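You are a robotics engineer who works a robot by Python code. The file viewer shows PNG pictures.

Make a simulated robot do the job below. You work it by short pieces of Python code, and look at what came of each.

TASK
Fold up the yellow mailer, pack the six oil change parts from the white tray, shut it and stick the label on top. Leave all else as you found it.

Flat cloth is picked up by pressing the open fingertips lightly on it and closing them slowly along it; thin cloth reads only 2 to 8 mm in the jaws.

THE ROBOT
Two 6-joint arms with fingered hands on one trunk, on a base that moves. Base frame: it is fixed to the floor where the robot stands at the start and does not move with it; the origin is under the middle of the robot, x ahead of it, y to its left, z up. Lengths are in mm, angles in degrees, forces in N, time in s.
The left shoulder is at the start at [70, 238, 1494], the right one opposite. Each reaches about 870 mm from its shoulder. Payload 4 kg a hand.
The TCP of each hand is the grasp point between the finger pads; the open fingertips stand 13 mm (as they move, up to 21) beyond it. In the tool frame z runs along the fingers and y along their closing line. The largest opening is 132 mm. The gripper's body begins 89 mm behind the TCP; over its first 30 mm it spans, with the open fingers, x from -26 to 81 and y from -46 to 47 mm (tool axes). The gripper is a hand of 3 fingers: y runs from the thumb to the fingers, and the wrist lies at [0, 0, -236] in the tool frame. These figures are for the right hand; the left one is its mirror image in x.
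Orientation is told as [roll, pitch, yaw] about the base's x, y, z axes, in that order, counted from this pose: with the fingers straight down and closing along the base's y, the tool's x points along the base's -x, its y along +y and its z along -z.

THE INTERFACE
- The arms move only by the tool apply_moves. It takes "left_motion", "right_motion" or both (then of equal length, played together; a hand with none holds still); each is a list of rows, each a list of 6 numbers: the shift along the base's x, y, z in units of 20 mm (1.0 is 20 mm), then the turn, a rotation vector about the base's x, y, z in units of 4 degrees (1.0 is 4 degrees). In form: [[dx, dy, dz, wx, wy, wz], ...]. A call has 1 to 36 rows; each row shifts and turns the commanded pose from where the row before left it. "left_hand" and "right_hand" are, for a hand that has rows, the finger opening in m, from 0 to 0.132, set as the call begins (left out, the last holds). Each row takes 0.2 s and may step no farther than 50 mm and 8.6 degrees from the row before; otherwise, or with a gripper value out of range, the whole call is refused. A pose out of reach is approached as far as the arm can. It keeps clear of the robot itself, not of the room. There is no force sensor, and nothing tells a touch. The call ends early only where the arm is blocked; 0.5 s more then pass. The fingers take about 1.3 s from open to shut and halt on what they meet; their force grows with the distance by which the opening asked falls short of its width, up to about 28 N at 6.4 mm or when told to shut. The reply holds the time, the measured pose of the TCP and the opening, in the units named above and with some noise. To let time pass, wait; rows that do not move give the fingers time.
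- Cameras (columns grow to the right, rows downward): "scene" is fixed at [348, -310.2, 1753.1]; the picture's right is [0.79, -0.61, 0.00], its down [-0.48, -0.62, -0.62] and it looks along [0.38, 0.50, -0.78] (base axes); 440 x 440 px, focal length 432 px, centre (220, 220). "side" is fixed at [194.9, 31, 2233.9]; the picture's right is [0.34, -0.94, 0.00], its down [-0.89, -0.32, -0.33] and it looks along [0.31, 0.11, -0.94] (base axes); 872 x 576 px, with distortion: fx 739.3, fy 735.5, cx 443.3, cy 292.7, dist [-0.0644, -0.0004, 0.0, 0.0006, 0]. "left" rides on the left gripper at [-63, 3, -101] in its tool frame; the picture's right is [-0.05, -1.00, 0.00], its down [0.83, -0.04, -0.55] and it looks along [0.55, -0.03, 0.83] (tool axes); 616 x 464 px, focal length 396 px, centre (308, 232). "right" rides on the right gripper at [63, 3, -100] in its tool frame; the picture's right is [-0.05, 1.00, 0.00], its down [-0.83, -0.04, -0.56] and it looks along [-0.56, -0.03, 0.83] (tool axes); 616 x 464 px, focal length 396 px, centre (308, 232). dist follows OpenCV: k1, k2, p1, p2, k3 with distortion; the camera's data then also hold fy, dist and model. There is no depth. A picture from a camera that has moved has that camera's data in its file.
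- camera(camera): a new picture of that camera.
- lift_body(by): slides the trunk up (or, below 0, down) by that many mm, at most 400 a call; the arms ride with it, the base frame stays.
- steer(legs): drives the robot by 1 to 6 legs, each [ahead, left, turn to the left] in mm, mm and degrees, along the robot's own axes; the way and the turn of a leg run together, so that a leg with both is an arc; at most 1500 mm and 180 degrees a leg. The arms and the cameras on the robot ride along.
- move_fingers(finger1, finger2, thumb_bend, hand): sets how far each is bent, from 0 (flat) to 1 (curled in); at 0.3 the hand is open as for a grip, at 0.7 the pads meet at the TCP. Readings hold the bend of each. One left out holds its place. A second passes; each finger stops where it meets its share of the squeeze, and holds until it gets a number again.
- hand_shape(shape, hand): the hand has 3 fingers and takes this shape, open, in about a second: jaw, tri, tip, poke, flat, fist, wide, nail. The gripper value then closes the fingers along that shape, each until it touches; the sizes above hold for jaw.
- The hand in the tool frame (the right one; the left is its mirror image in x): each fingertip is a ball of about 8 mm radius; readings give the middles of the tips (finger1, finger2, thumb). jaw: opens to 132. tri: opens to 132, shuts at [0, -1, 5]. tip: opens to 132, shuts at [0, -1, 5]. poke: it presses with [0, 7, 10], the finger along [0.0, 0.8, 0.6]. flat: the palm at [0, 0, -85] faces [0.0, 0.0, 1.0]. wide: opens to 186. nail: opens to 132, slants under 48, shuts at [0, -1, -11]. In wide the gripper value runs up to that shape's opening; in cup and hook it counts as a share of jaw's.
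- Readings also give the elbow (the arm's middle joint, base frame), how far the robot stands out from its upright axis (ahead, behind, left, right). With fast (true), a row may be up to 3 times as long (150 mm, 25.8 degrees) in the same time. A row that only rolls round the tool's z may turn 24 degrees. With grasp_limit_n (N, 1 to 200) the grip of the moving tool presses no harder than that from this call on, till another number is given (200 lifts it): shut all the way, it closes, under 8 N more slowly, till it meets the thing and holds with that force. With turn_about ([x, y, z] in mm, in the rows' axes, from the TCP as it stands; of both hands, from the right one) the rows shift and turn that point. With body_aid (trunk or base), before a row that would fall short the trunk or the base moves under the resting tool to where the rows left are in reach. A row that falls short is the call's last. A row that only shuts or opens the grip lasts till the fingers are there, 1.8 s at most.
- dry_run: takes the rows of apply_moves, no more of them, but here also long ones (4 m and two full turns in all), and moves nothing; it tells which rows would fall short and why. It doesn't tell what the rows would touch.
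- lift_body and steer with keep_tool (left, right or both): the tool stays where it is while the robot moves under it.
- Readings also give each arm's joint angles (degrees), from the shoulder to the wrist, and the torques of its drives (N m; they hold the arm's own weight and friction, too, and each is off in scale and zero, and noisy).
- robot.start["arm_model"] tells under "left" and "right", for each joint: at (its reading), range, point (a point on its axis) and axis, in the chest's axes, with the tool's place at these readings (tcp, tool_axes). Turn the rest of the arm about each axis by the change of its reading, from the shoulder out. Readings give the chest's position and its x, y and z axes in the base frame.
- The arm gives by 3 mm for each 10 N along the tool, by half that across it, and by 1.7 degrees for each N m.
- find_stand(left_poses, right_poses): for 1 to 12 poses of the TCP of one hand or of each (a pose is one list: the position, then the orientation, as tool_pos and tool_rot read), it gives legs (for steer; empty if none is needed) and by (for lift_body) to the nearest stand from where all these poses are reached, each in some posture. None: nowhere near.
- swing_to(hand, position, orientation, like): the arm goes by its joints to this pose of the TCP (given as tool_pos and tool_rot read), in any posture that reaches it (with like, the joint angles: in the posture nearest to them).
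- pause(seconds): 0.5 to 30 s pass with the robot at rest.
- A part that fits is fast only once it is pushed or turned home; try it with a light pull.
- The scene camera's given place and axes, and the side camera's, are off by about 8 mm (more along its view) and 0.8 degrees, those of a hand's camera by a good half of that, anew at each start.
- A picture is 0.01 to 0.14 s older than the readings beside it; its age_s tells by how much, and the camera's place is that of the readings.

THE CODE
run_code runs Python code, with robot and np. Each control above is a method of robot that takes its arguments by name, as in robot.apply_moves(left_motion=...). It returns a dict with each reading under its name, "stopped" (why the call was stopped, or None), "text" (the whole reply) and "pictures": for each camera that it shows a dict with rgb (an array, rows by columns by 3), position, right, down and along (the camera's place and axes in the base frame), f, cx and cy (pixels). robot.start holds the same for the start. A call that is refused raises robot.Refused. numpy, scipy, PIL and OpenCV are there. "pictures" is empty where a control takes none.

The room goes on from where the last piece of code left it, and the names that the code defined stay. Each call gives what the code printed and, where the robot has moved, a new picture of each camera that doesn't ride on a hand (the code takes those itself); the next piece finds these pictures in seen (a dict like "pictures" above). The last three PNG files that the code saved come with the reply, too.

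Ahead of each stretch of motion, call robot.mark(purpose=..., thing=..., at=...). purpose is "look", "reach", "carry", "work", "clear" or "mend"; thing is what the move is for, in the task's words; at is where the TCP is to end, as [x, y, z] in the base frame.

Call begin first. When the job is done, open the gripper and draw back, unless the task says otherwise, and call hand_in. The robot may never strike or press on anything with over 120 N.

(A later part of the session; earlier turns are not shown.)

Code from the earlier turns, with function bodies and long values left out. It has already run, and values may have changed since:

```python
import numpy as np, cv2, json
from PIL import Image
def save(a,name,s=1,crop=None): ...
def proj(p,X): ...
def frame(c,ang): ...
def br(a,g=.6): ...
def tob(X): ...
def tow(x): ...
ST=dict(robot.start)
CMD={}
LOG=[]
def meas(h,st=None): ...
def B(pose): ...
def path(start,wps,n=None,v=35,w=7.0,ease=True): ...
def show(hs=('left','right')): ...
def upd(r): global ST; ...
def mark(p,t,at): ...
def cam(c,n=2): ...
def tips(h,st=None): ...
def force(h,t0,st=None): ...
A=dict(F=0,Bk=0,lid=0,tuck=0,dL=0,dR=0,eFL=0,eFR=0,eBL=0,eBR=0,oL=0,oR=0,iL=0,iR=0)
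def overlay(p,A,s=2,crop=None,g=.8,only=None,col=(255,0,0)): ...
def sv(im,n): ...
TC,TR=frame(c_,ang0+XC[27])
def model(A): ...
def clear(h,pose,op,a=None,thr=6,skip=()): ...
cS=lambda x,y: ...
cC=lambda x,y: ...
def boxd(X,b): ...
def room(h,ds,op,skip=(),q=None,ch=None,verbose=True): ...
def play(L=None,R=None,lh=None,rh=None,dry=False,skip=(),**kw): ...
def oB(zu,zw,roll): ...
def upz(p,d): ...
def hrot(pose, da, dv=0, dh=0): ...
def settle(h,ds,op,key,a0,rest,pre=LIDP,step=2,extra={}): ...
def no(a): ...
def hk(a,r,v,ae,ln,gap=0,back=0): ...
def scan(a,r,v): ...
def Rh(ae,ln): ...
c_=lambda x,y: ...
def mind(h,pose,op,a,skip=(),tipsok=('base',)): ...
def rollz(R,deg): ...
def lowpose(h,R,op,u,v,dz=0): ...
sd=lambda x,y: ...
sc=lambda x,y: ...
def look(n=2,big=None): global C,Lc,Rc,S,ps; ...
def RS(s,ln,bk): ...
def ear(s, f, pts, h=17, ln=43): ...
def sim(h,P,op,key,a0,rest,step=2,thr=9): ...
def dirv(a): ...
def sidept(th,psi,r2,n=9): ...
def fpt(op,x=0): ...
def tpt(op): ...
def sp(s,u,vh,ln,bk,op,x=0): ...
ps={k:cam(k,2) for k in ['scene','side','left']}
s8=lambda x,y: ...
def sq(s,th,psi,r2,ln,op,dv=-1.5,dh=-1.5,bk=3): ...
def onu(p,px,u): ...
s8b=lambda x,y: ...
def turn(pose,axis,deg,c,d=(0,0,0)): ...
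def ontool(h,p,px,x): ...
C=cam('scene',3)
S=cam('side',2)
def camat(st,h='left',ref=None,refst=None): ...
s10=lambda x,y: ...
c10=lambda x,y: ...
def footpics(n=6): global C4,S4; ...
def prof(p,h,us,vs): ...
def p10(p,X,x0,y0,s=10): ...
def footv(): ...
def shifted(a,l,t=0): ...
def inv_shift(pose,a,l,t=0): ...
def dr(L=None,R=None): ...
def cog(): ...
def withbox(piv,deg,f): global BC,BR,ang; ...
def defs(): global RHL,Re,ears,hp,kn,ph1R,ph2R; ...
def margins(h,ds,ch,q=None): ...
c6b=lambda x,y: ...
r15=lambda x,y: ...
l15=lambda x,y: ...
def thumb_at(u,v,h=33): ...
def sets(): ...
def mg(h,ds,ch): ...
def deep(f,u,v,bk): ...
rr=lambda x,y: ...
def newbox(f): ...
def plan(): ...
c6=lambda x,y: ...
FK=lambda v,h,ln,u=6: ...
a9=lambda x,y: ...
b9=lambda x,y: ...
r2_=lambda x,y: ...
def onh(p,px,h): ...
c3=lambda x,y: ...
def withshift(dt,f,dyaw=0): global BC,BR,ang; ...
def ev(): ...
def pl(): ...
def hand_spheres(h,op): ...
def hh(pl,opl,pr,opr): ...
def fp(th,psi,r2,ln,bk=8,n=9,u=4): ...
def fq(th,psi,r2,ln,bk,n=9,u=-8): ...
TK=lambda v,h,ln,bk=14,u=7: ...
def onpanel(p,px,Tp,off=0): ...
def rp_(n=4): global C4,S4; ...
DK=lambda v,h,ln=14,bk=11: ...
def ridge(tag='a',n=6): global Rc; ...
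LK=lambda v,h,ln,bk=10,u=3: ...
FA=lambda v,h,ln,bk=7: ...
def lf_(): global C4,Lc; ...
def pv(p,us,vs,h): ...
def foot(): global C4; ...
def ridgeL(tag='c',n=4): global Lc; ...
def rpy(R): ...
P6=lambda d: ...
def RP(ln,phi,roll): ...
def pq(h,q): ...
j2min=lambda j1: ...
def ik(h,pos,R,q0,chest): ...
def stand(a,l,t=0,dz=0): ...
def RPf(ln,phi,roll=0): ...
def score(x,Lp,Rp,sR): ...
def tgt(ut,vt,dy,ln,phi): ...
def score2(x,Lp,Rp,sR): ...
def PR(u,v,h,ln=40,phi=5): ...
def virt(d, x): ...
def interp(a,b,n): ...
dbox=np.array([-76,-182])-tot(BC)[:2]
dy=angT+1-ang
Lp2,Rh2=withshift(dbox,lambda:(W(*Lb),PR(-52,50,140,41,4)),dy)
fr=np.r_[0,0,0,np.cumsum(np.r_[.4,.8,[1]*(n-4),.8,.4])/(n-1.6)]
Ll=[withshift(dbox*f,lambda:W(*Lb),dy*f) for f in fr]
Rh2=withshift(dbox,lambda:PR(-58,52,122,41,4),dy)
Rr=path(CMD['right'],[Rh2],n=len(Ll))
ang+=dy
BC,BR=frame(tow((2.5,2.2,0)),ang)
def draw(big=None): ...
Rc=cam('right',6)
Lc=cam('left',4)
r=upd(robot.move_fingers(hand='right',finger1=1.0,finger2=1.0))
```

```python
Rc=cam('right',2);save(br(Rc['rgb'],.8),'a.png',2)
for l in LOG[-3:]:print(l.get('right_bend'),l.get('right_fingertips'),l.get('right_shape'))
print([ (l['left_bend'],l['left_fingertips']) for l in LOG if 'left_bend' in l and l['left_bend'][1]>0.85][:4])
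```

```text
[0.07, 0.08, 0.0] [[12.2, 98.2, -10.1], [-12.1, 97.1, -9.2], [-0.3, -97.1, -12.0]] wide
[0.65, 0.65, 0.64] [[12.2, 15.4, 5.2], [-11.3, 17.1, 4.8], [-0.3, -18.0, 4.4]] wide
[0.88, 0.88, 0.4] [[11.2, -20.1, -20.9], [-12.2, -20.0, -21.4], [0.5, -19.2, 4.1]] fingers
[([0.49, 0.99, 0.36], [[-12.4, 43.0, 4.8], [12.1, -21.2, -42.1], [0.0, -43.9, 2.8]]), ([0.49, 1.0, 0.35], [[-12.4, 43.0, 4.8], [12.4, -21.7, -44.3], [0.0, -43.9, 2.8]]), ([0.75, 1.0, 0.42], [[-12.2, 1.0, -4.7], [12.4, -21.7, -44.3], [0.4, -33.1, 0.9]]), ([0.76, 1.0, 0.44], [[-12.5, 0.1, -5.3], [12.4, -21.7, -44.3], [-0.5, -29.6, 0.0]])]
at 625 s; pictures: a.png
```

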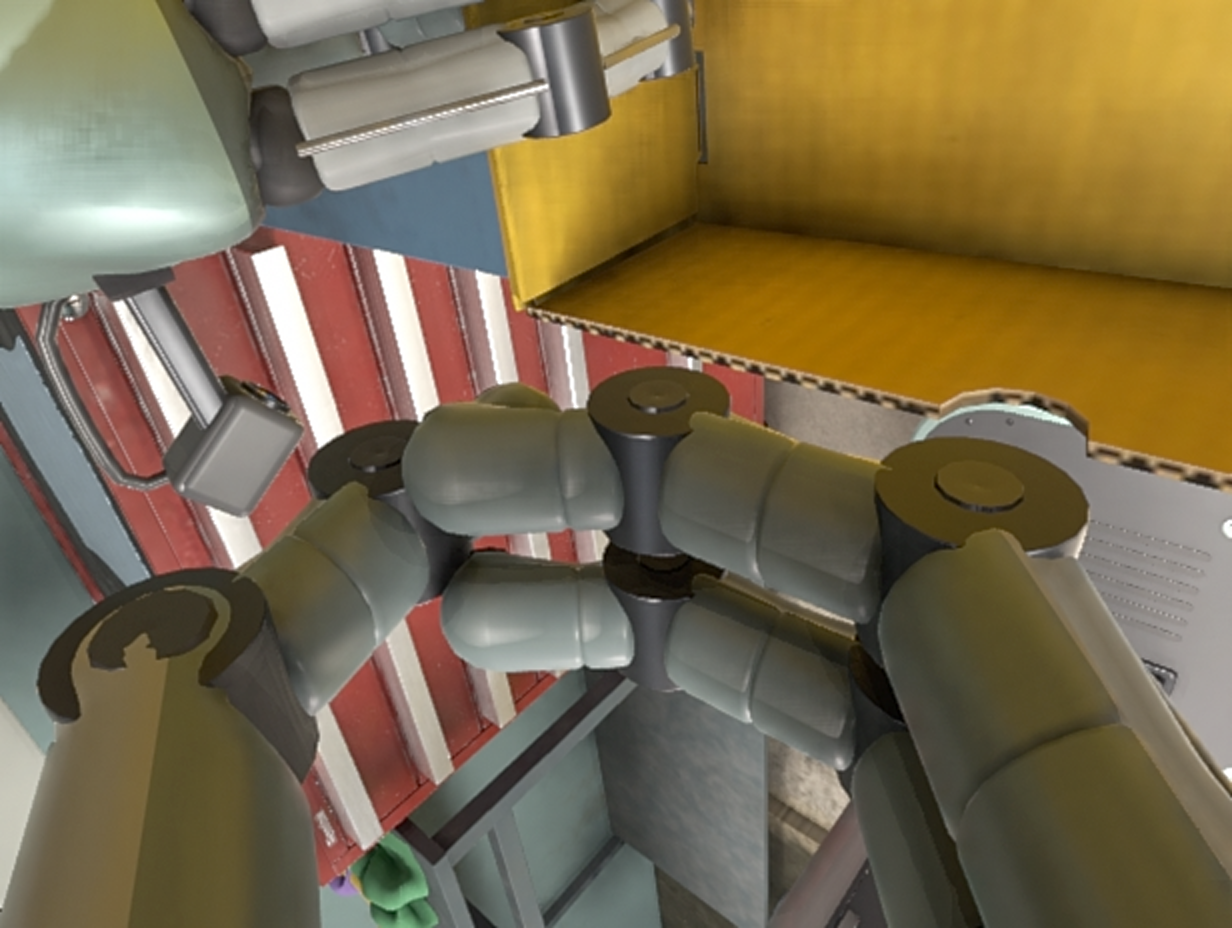

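```python
TB=(0,-19,4)
off=B(meas('right'))[0]-B(CMD['right'])[0];print(off)
def PRc(u,v,h,ln=40,phi=4):return PR(u-off[0],v-off[1],h-off[2],ln,phi)
Rr=path(CMD['right'],[(*PRc(-52,92,106),25),(*PRc(-48,108,94),12)])
print([hh(meas('left'),10,d,18) for d in Rr])
play(R=Rr);show();print(ST['right_bend'],ST['right_fingertips'],tips('right'))
Rc=cam('right',3);Lc=cam('left',3);save(br(Rc['rgb'],.8),'a.png',2);sv(overlay(Lc,A,2),'c.png')
```

```text
[0.9 3.1 0.3]
[(36, 'A0', 'Ttip'), (21, 'A0', 'Ttip'), (13, 'A0', 'T2'), (10, 'A1', 'Atip'), (7, 'A1', 'Atip')]
left box pos [  2.2 116.   23.9] meas-cmd [ 3.4  1.5 -1.8] rot dev [-0.4  0.1 -0.2] w 16.0 wide q [49.9, -14.3, 0.0, 37.4, 3.7, -79.5, -80.5] tq [14.55, -2.83, -0.11, 4.95, 0.21, 0.02, 0.0]
right box pos [-48.4  88.5  86.8] meas-cmd [1.7 0.7 2.3] rot dev [0.2 0.2 0.1] w 35.0 fingers q [37.6, -11.0, 0.0, 62.4, 30.9, -92.3, 103.4] tq [15.13, -3.74, -0.18, 5.47, 0.42, 0.35, -0.08]
[1.0, 1.0, 0.36] [[11.8, -21.5, -43.9], [-12.1, -21.9, -43.6], [-0.4, -18.2, 4.4]] [[-37.3  75.8 134.2]
 [-61.1  77.9 134.3]
 [-47.6 105.2  95.2]]
at 626 s; pictures: scene, side, a.png, c.png
```

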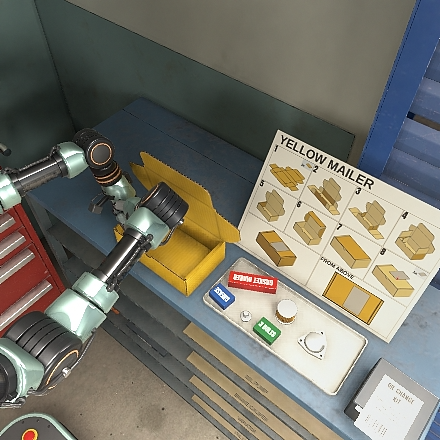

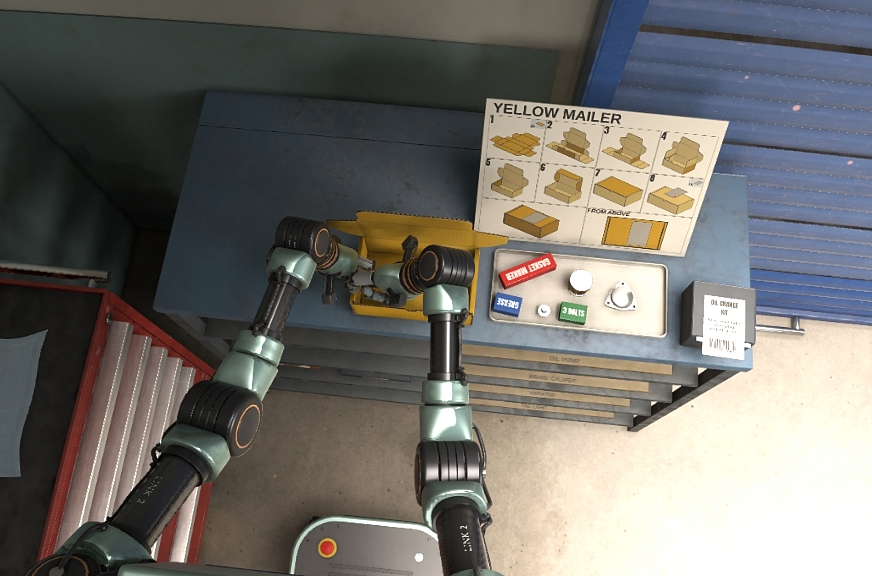

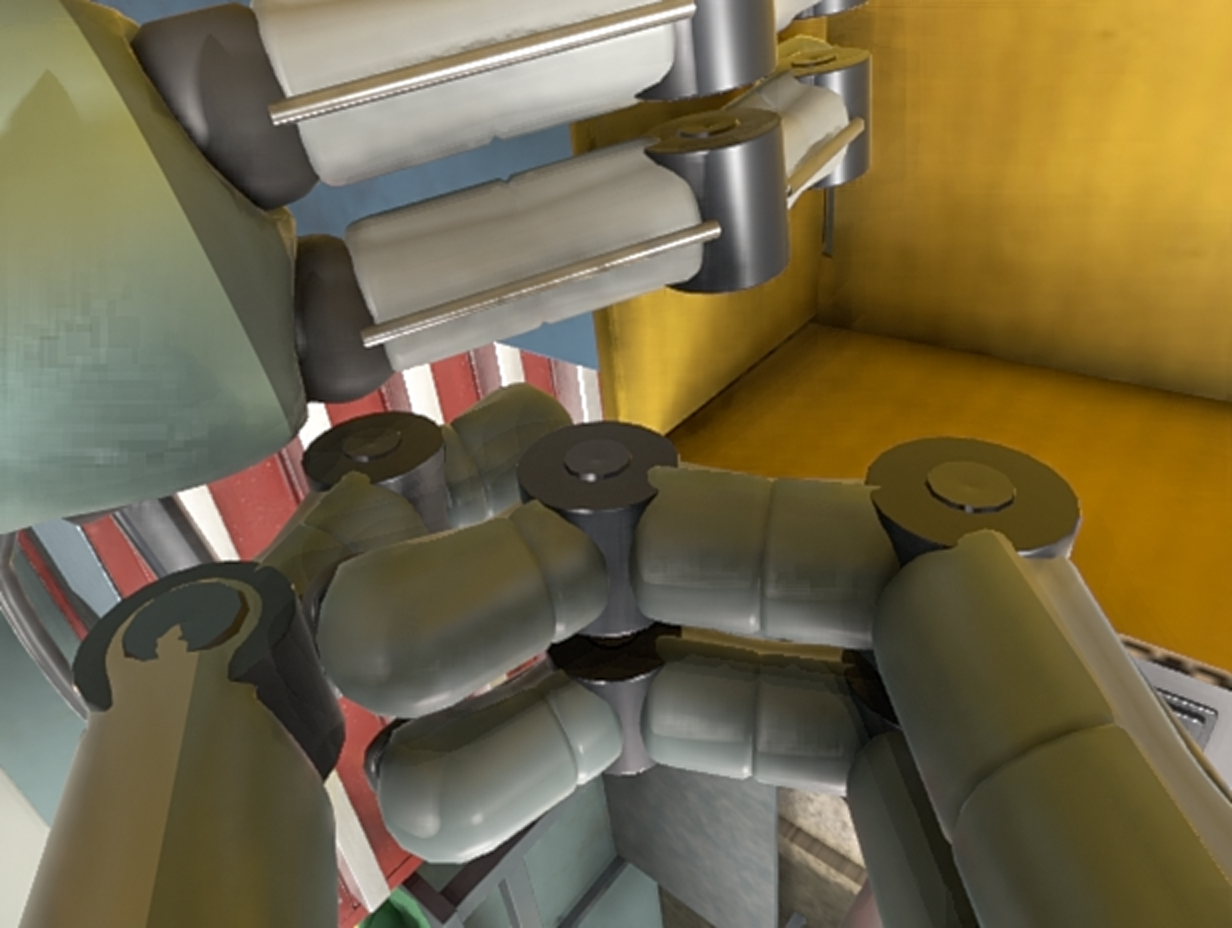

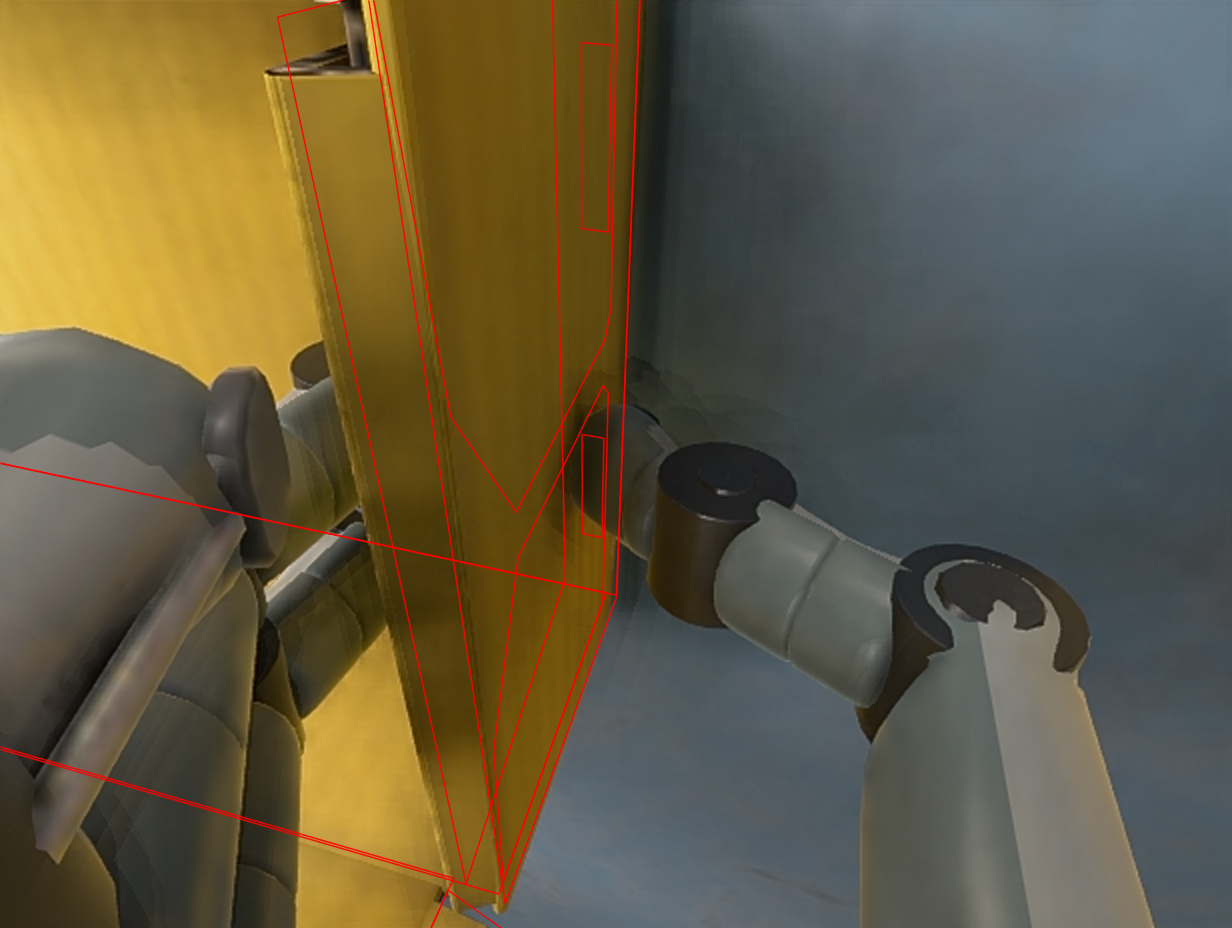

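```python
for px,h in(((133,37),73.5),((181,262),73.5),((193,40),71),((226,262),71)):print(px,onh(Lc,px,h))
tp=tips('right')[2];print(proj(Lc,tow(tp)),proj(Rc,tow(tp)))
for px in((296,157),(303,205),(286,66)):print(px,[onh(Rc,px,h).round(1) for h in(71,74)])
t0R=list(ST['right_joint torques']);t0L=list(ST['left_joint torques'])
```

```text
(133, 37) [-61.1 105.6  73.5]
(181, 262) [-21.7 104.6  73.5]
(193, 40) [-60.8 112.5  71. ]
(226, 262) [-21.5 112.6  71. ]
[[ 43.  223.5]] [[256.  222.9]]
(296, 157) [array([-36.2, 108.8,  71. ]), array([-34.7, 105.8,  74. ])]
(303, 205) [array([-53.7, 108.4,  71. ]), array([-51.6, 105.5,  74. ])]
(286, 66) [array([ -8.4, 108. ,  71. ]), array([ -7.9, 105.1,  74. ])]
at 626 s; pictures: none, as the robot has not moved
```

```python
def mv(h,d):return (CMD[h][0]+BR@np.array(d,float),CMD[h][1])
def see(n=4):
    global Rc,Lc
    Rc=cam('right',n);Lc=cam('left',n)
    x,y=proj(Rc,tow((-40,106,0)))[0].astype(int);save(br(Rc['rgb'],.7),'a.png',5,(max(x-140,0),max(y-70,0),x+60,y+90))
    save(br(Lc['rgb'],.8),'c.png',4,(60,0,330,240))
mark('work','mailer, top of left inner wall',mv('right',(0,2.3,-13))[0])
play(R=path(CMD['right'],[(*mv('right',(0,2.3,-8)),6),(*mv('right',(0,2.3,-21)),4)]))
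show();print(tips('right')[2],force('right',t0R),force('left',t0L));see()
```

```text
left box pos [  2.1 116.   23.9] meas-cmd [ 3.3  1.6 -1.8] rot dev [-0.4  0.1 -0.2] w 16.0 wide q [50.1, -14.2, 0.0, 37.0, 3.7, -79.3, -80.5] tq [14.41, -2.67, -0.17, 4.36, 0.25, -0.61, -0.03]
right box pos [-48.1  92.6  67.6] meas-cmd [1.9 2.4 4.1] rot dev [ 0.5 -0.   0.1] w 35.0 fingers q [37.3, -10.9, 0.0, 59.2, 31.2, -89.1, 101.3] tq [11.1, -1.71, -0.12, 3.01, -0.63, 0.31, -0.06]
[-46.  111.1  78.6] [-0.7  0.1  7.6] [ 2.8 -0.9 -1.6]
at 628 s; pictures: scene, side, a.png, c.png
```

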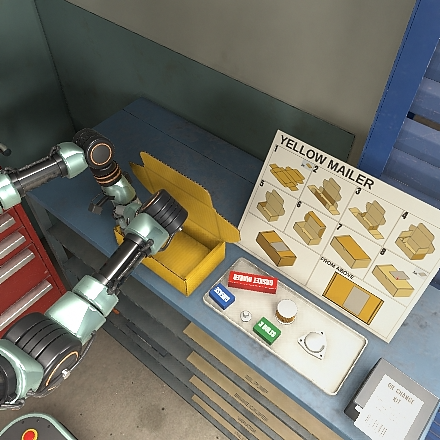

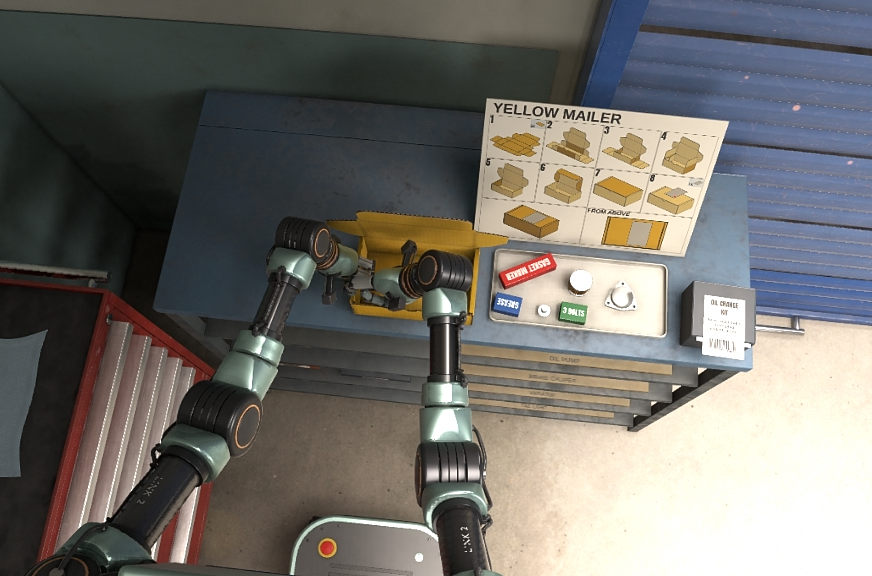

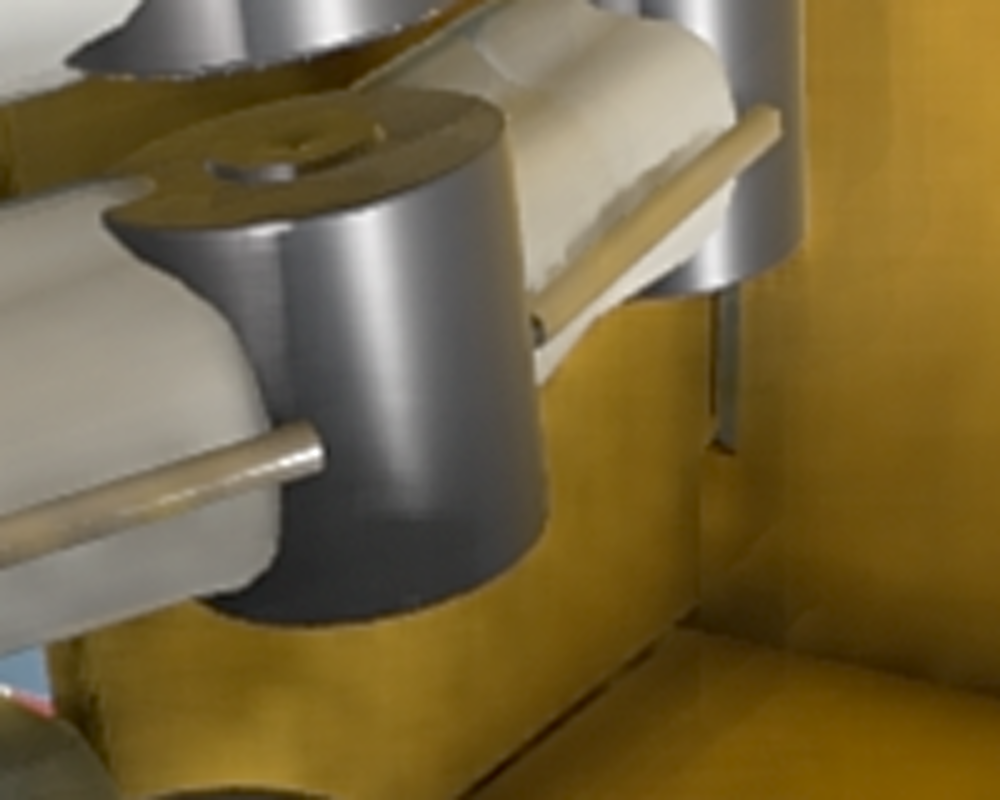

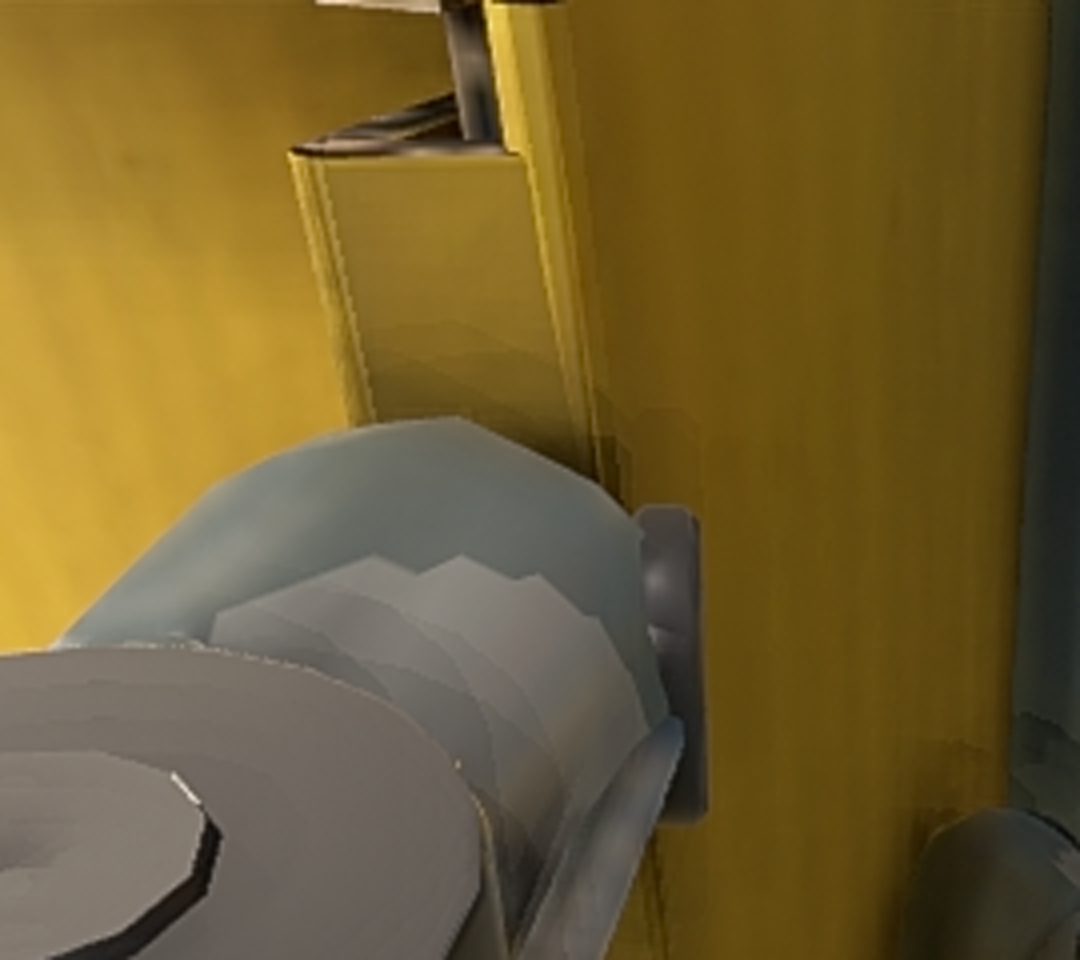

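```python
print(onh(Lc,(172,160),79),proj(Lc,tow(tips('right')[2])),ST['right_fingertips'][2])
img=br(Lc['rgb'],.8).copy();img=cv2.resize(img,None,fx=3,fy=3,interpolation=cv2.INTER_CUBIC)
for c,col in((tips('right')[2],(255,0,0)),((-46,108,79),(0,255,0))):
    p=proj(Lc,tow(c))[0];d=np.linalg.norm(tow(c)-Lc['position']);cv2.circle(img,(int(p[0]*3),int(p[1]*3)),int(396*8.5/d*3*1.05),col,1);cv2.circle(img,(int(p[0]*3),int(p[1]*3)),2,col,-1)
Image.fromarray(img[:900,:1000]).save('a.png');save(br(Rc['rgb'],.8),'c.png',3,(150,60,480,330))
```

```text
[-47.7 111.3  79. ] [[174.9 169.3]] [0.9, -21.3, 3.8]
at 628 s; pictures: a.png, c.png
```

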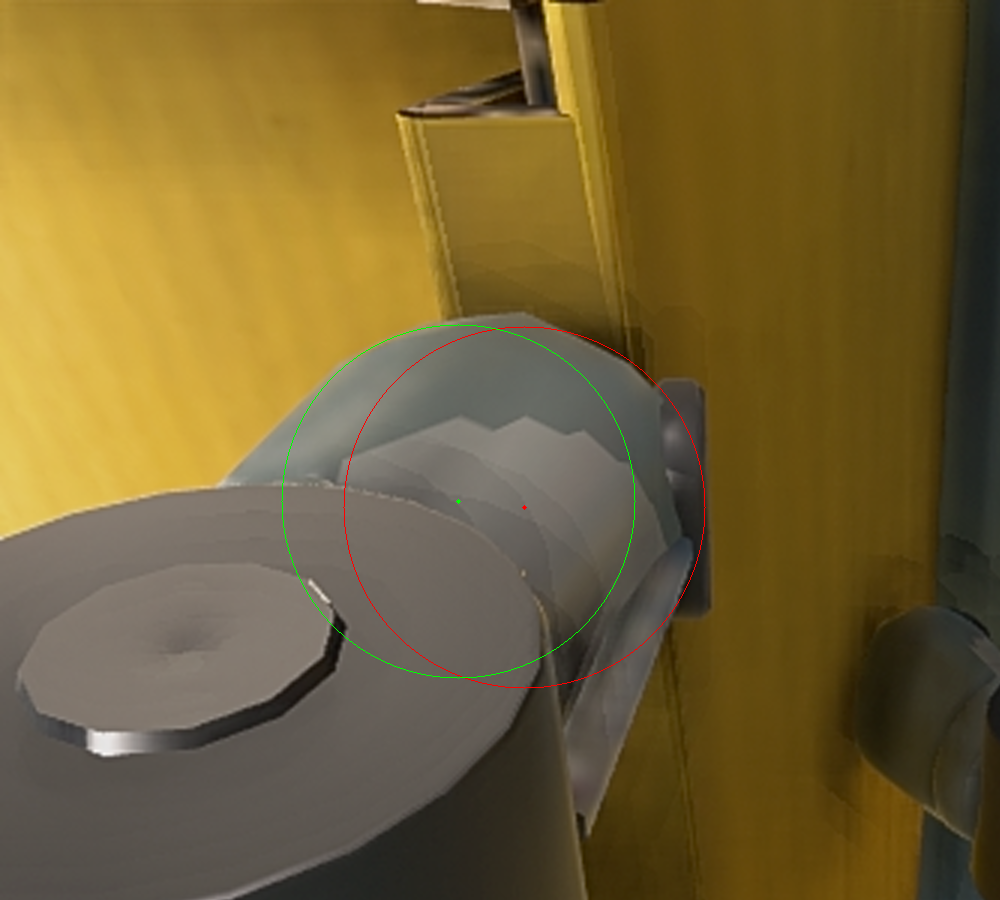

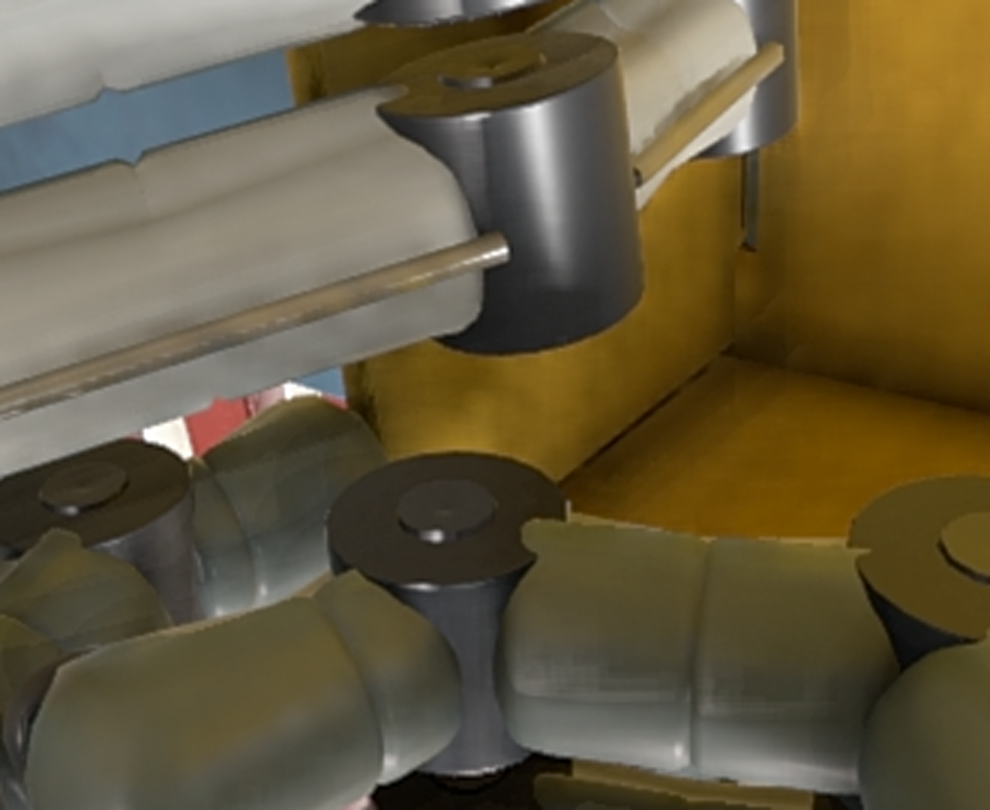

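```python
play(R=path(CMD['right'],[(*mv('right',(0,-3,4)),4),(*mv('right',(0,-6,1)),4),(*mv('right',(0,-9,-10)),4)]))
def rep():
    show();print('tip',tips('right')[2],ST['right_fingertips'][2],'FR',force('right',t0R),'FL',force('left',t0L));see()
    print('ridge inner',onh(Lc,(133,37),73.5))
rep()
```

```text
left box pos [  1.9 116.1  23.9] meas-cmd [ 3.1  1.6 -1.8] rot dev [-0.4 -0.1 -0.1] w 16.0 wide q [50.3, -14.2, 0.0, 36.5, 3.8, -78.9, -80.5] tq [14.27, -2.33, -0.09, 4.17, 0.04, -1.11, -0.01]
right box pos [-48.1  87.3  64. ] meas-cmd [ 2.   6.2 10.5] rot dev [ 0.9 -0.4  0.4] w 36.1 fingers q [37.5, -10.1, 0.0, 58.3, 32.2, -88.8, 100.4] tq [6.7, 2.82, -0.09, 0.11, -2.86, 0.28, -0.05]
tip [-46.8 110.7  77.5] [-0.1, -26.6, 5.2] FR [-2.   4.2 16.9] FL [ 5.  -2.3 -2.9]
ridge inner [-62.  105.   73.5]
at 629 s; pictures: scene, side, a.png, c.png
```

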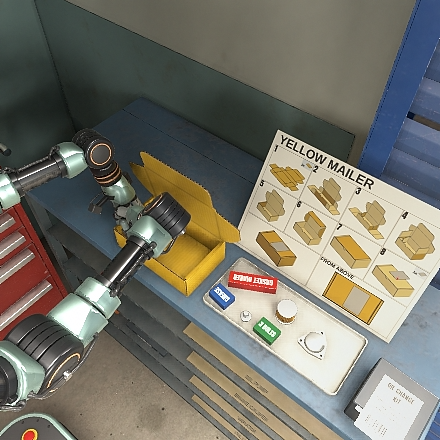

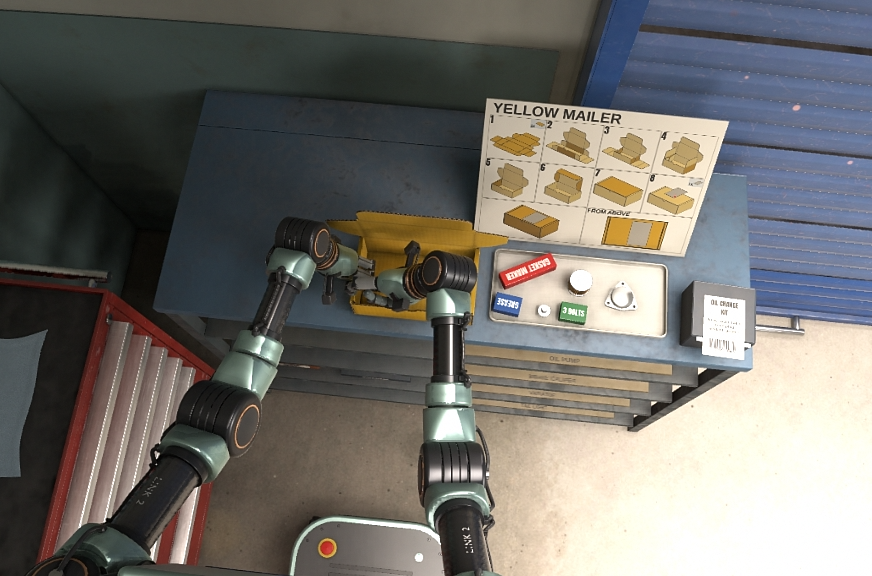

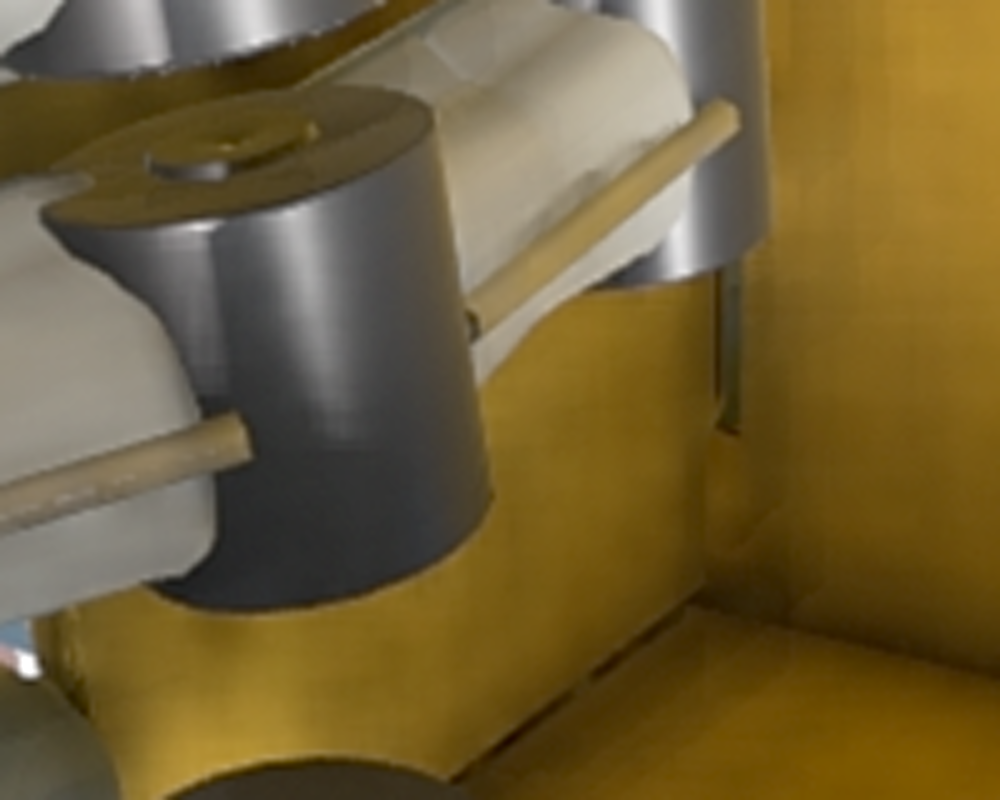

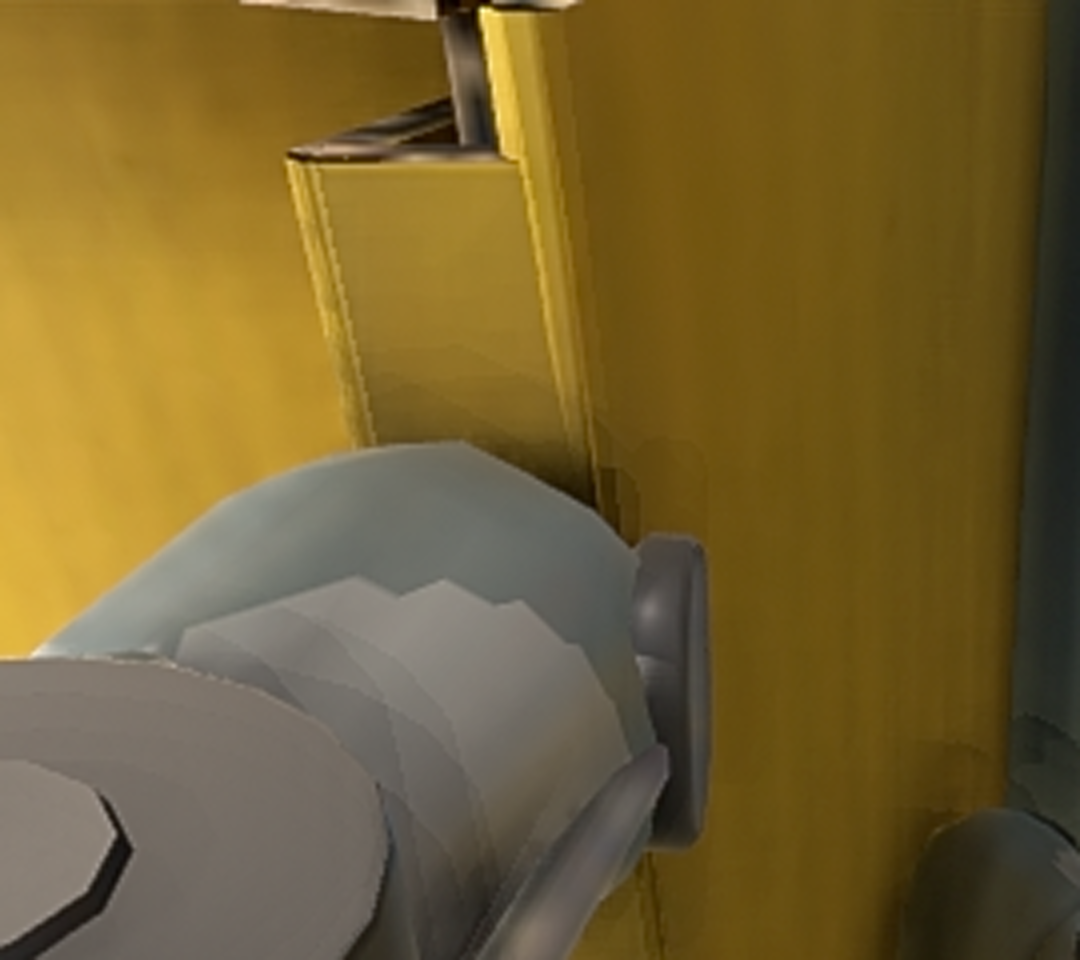

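```python
mark('mend','mailer, top of left inner wall',mv('right',(0,9,26))[0])
play(R=path(CMD['right'],[(*mv('right',(0,7,14)),8),(*mv('right',(0,13,28)),8)]))
play(L=[CMD['left']],grasp_limit_n=8)
r=upd(robot.move_fingers(hand='right',thumb_bend=0.69))
rep();print(tips('left'))
```

```text
left box pos [  2.1 115.8  24.2] meas-cmd [ 3.3  1.4 -1.5] rot dev [-0.4  0.1 -0.2] w 13.6 wide q [49.9, -14.3, 0.0, 37.4, 3.6, -79.6, -80.5] tq [13.94, -2.16, -0.11, 4.88, -0.08, -0.14, -0.02]
right box pos [-48.8  96.1  83.2] meas-cmd [1.3 2.  1.7] rot dev [ 0.1  0.2 -0. ] w 30.8 fingers q [37.6, -11.7, 0.0, 61.5, 30.2, -91.3, 103.2] tq [15.02, -3.61, -0.36, 5.25, 0.43, 0.28, -0.03]
tip [-49.   97.6  88.3] [-0.4, -4.4, -2.9] FR [0.3 0.1 0.1] FL [ 0.4 -1.1  0.5]
ridge inner [-61.  105.   73.5]
[[ -9.6  99.   21.8]
 [ 15.4  97.8  24.1]
 [  2.5 121.2  22.7]]
at 632 s; pictures: scene, side, a.png, c.png
```

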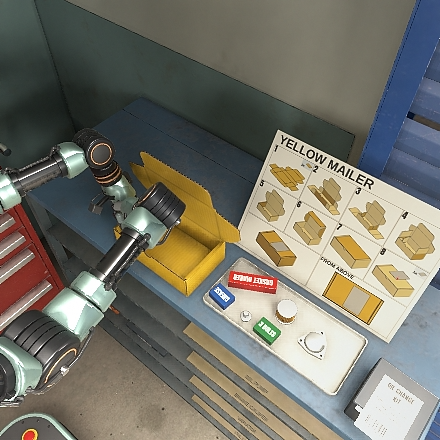

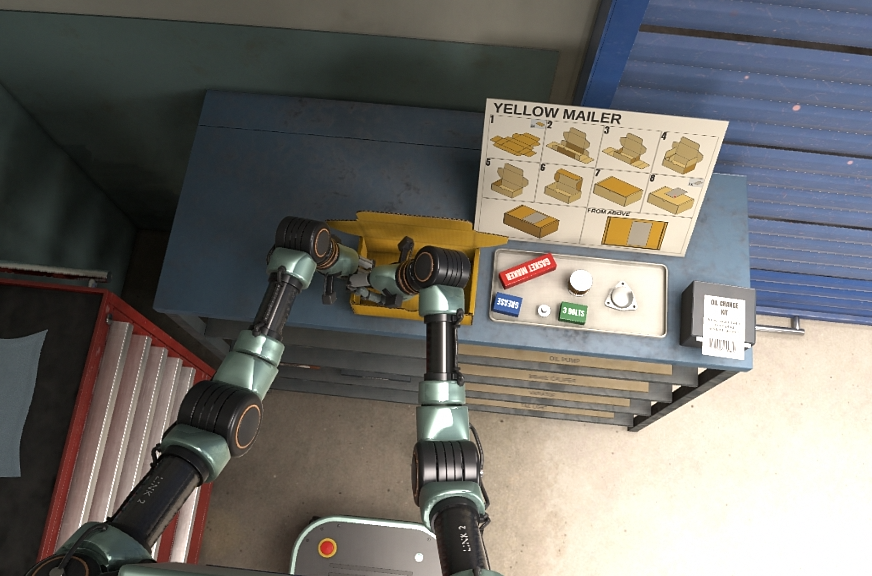

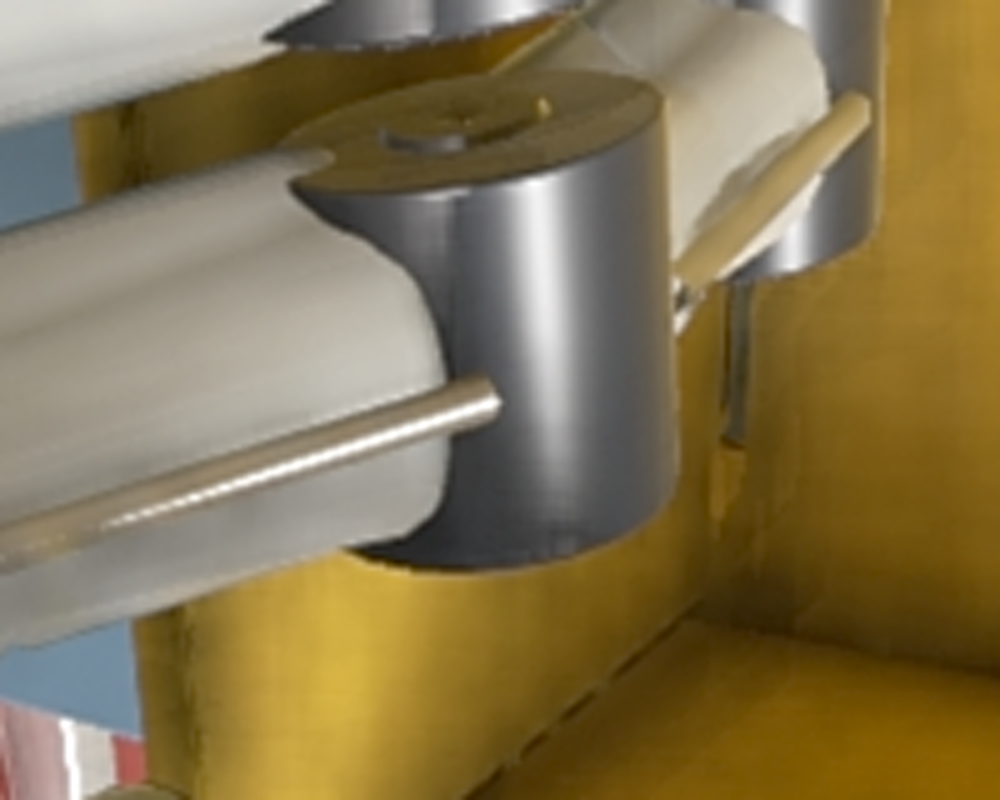

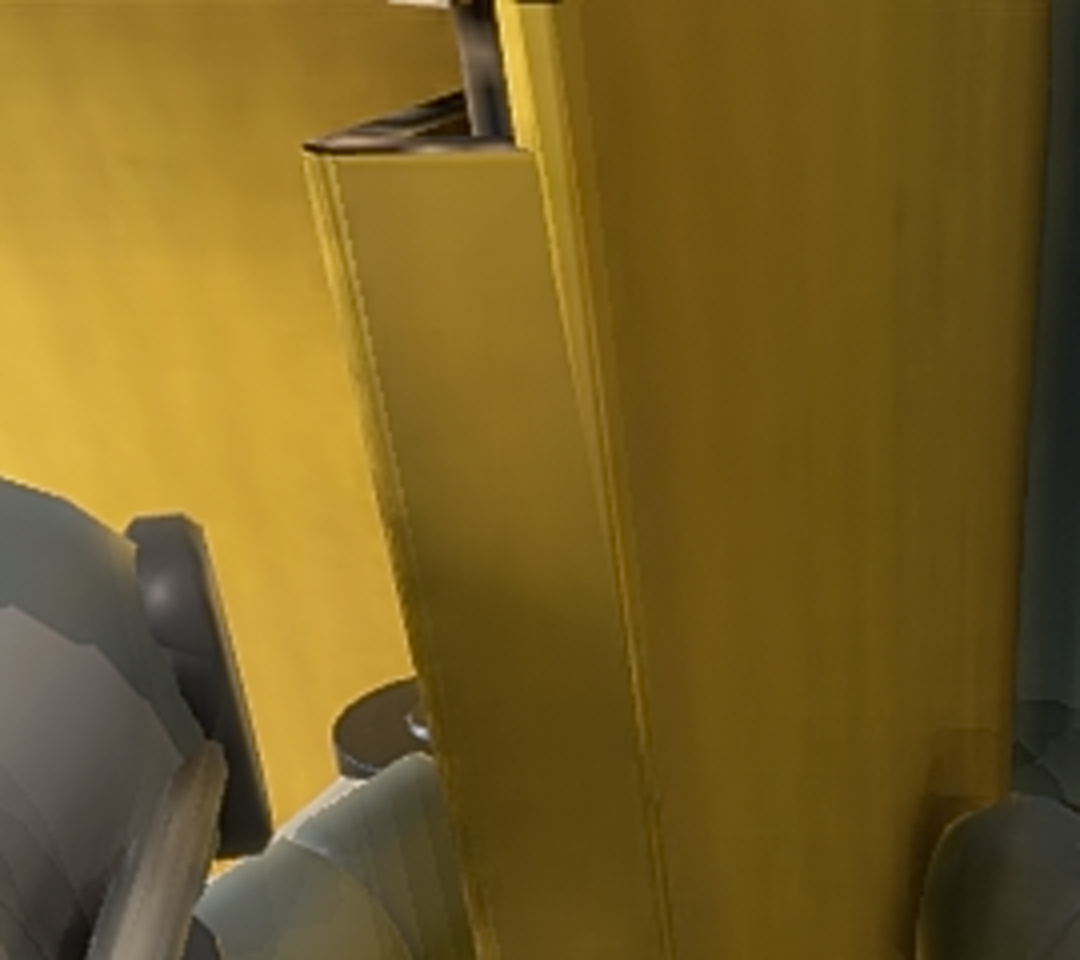

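```python
tp=tips('right')[2];print(tp)
dv=106.3-97.8
mark('work','mailer, top of left inner wall',mv('right',(1,dv,-10))[0])
play(R=path(CMD['right'],[(*mv('right',(1,dv,-3)),6),(*mv('right',(1,dv,-9)),3),(*mv('right',(1,dv-4,-23)),4)]))
rep()
```

```text
[-49.   97.6  88.3]
left box pos [  1.9 115.8  24. ] meas-cmd [ 3.2  1.3 -1.7] rot dev [-0.3  0.1 -0.2] w 13.3 wide q [50.0, -14.3, 0.0, 37.2, 3.6, -79.4, -80.5] tq [14.31, -2.27, -0.1, 4.66, 0.01, -0.38, 0.0]
right box pos [-46.1  99.7  61.7] meas-cmd [3.  1.  3.2] rot dev [ 0.  -0.   0.3] w 26.8 fingers q [38.2, -11.7, 0.0, 56.9, 30.1, -87.8, 101.2] tq [12.06, -3.35, -0.15, 3.16, -0.01, -0.04, -0.11]
tip [-46.9  92.9  68.7] [-0.4, 0.7, -9.7] FR [ 1.2 -1.   4.9] FL [ 1.6 -1.3 -0.7]
ridge inner [-61.  105.1  73.5]
at 635 s; pictures: scene, side, a.png, c.png
```

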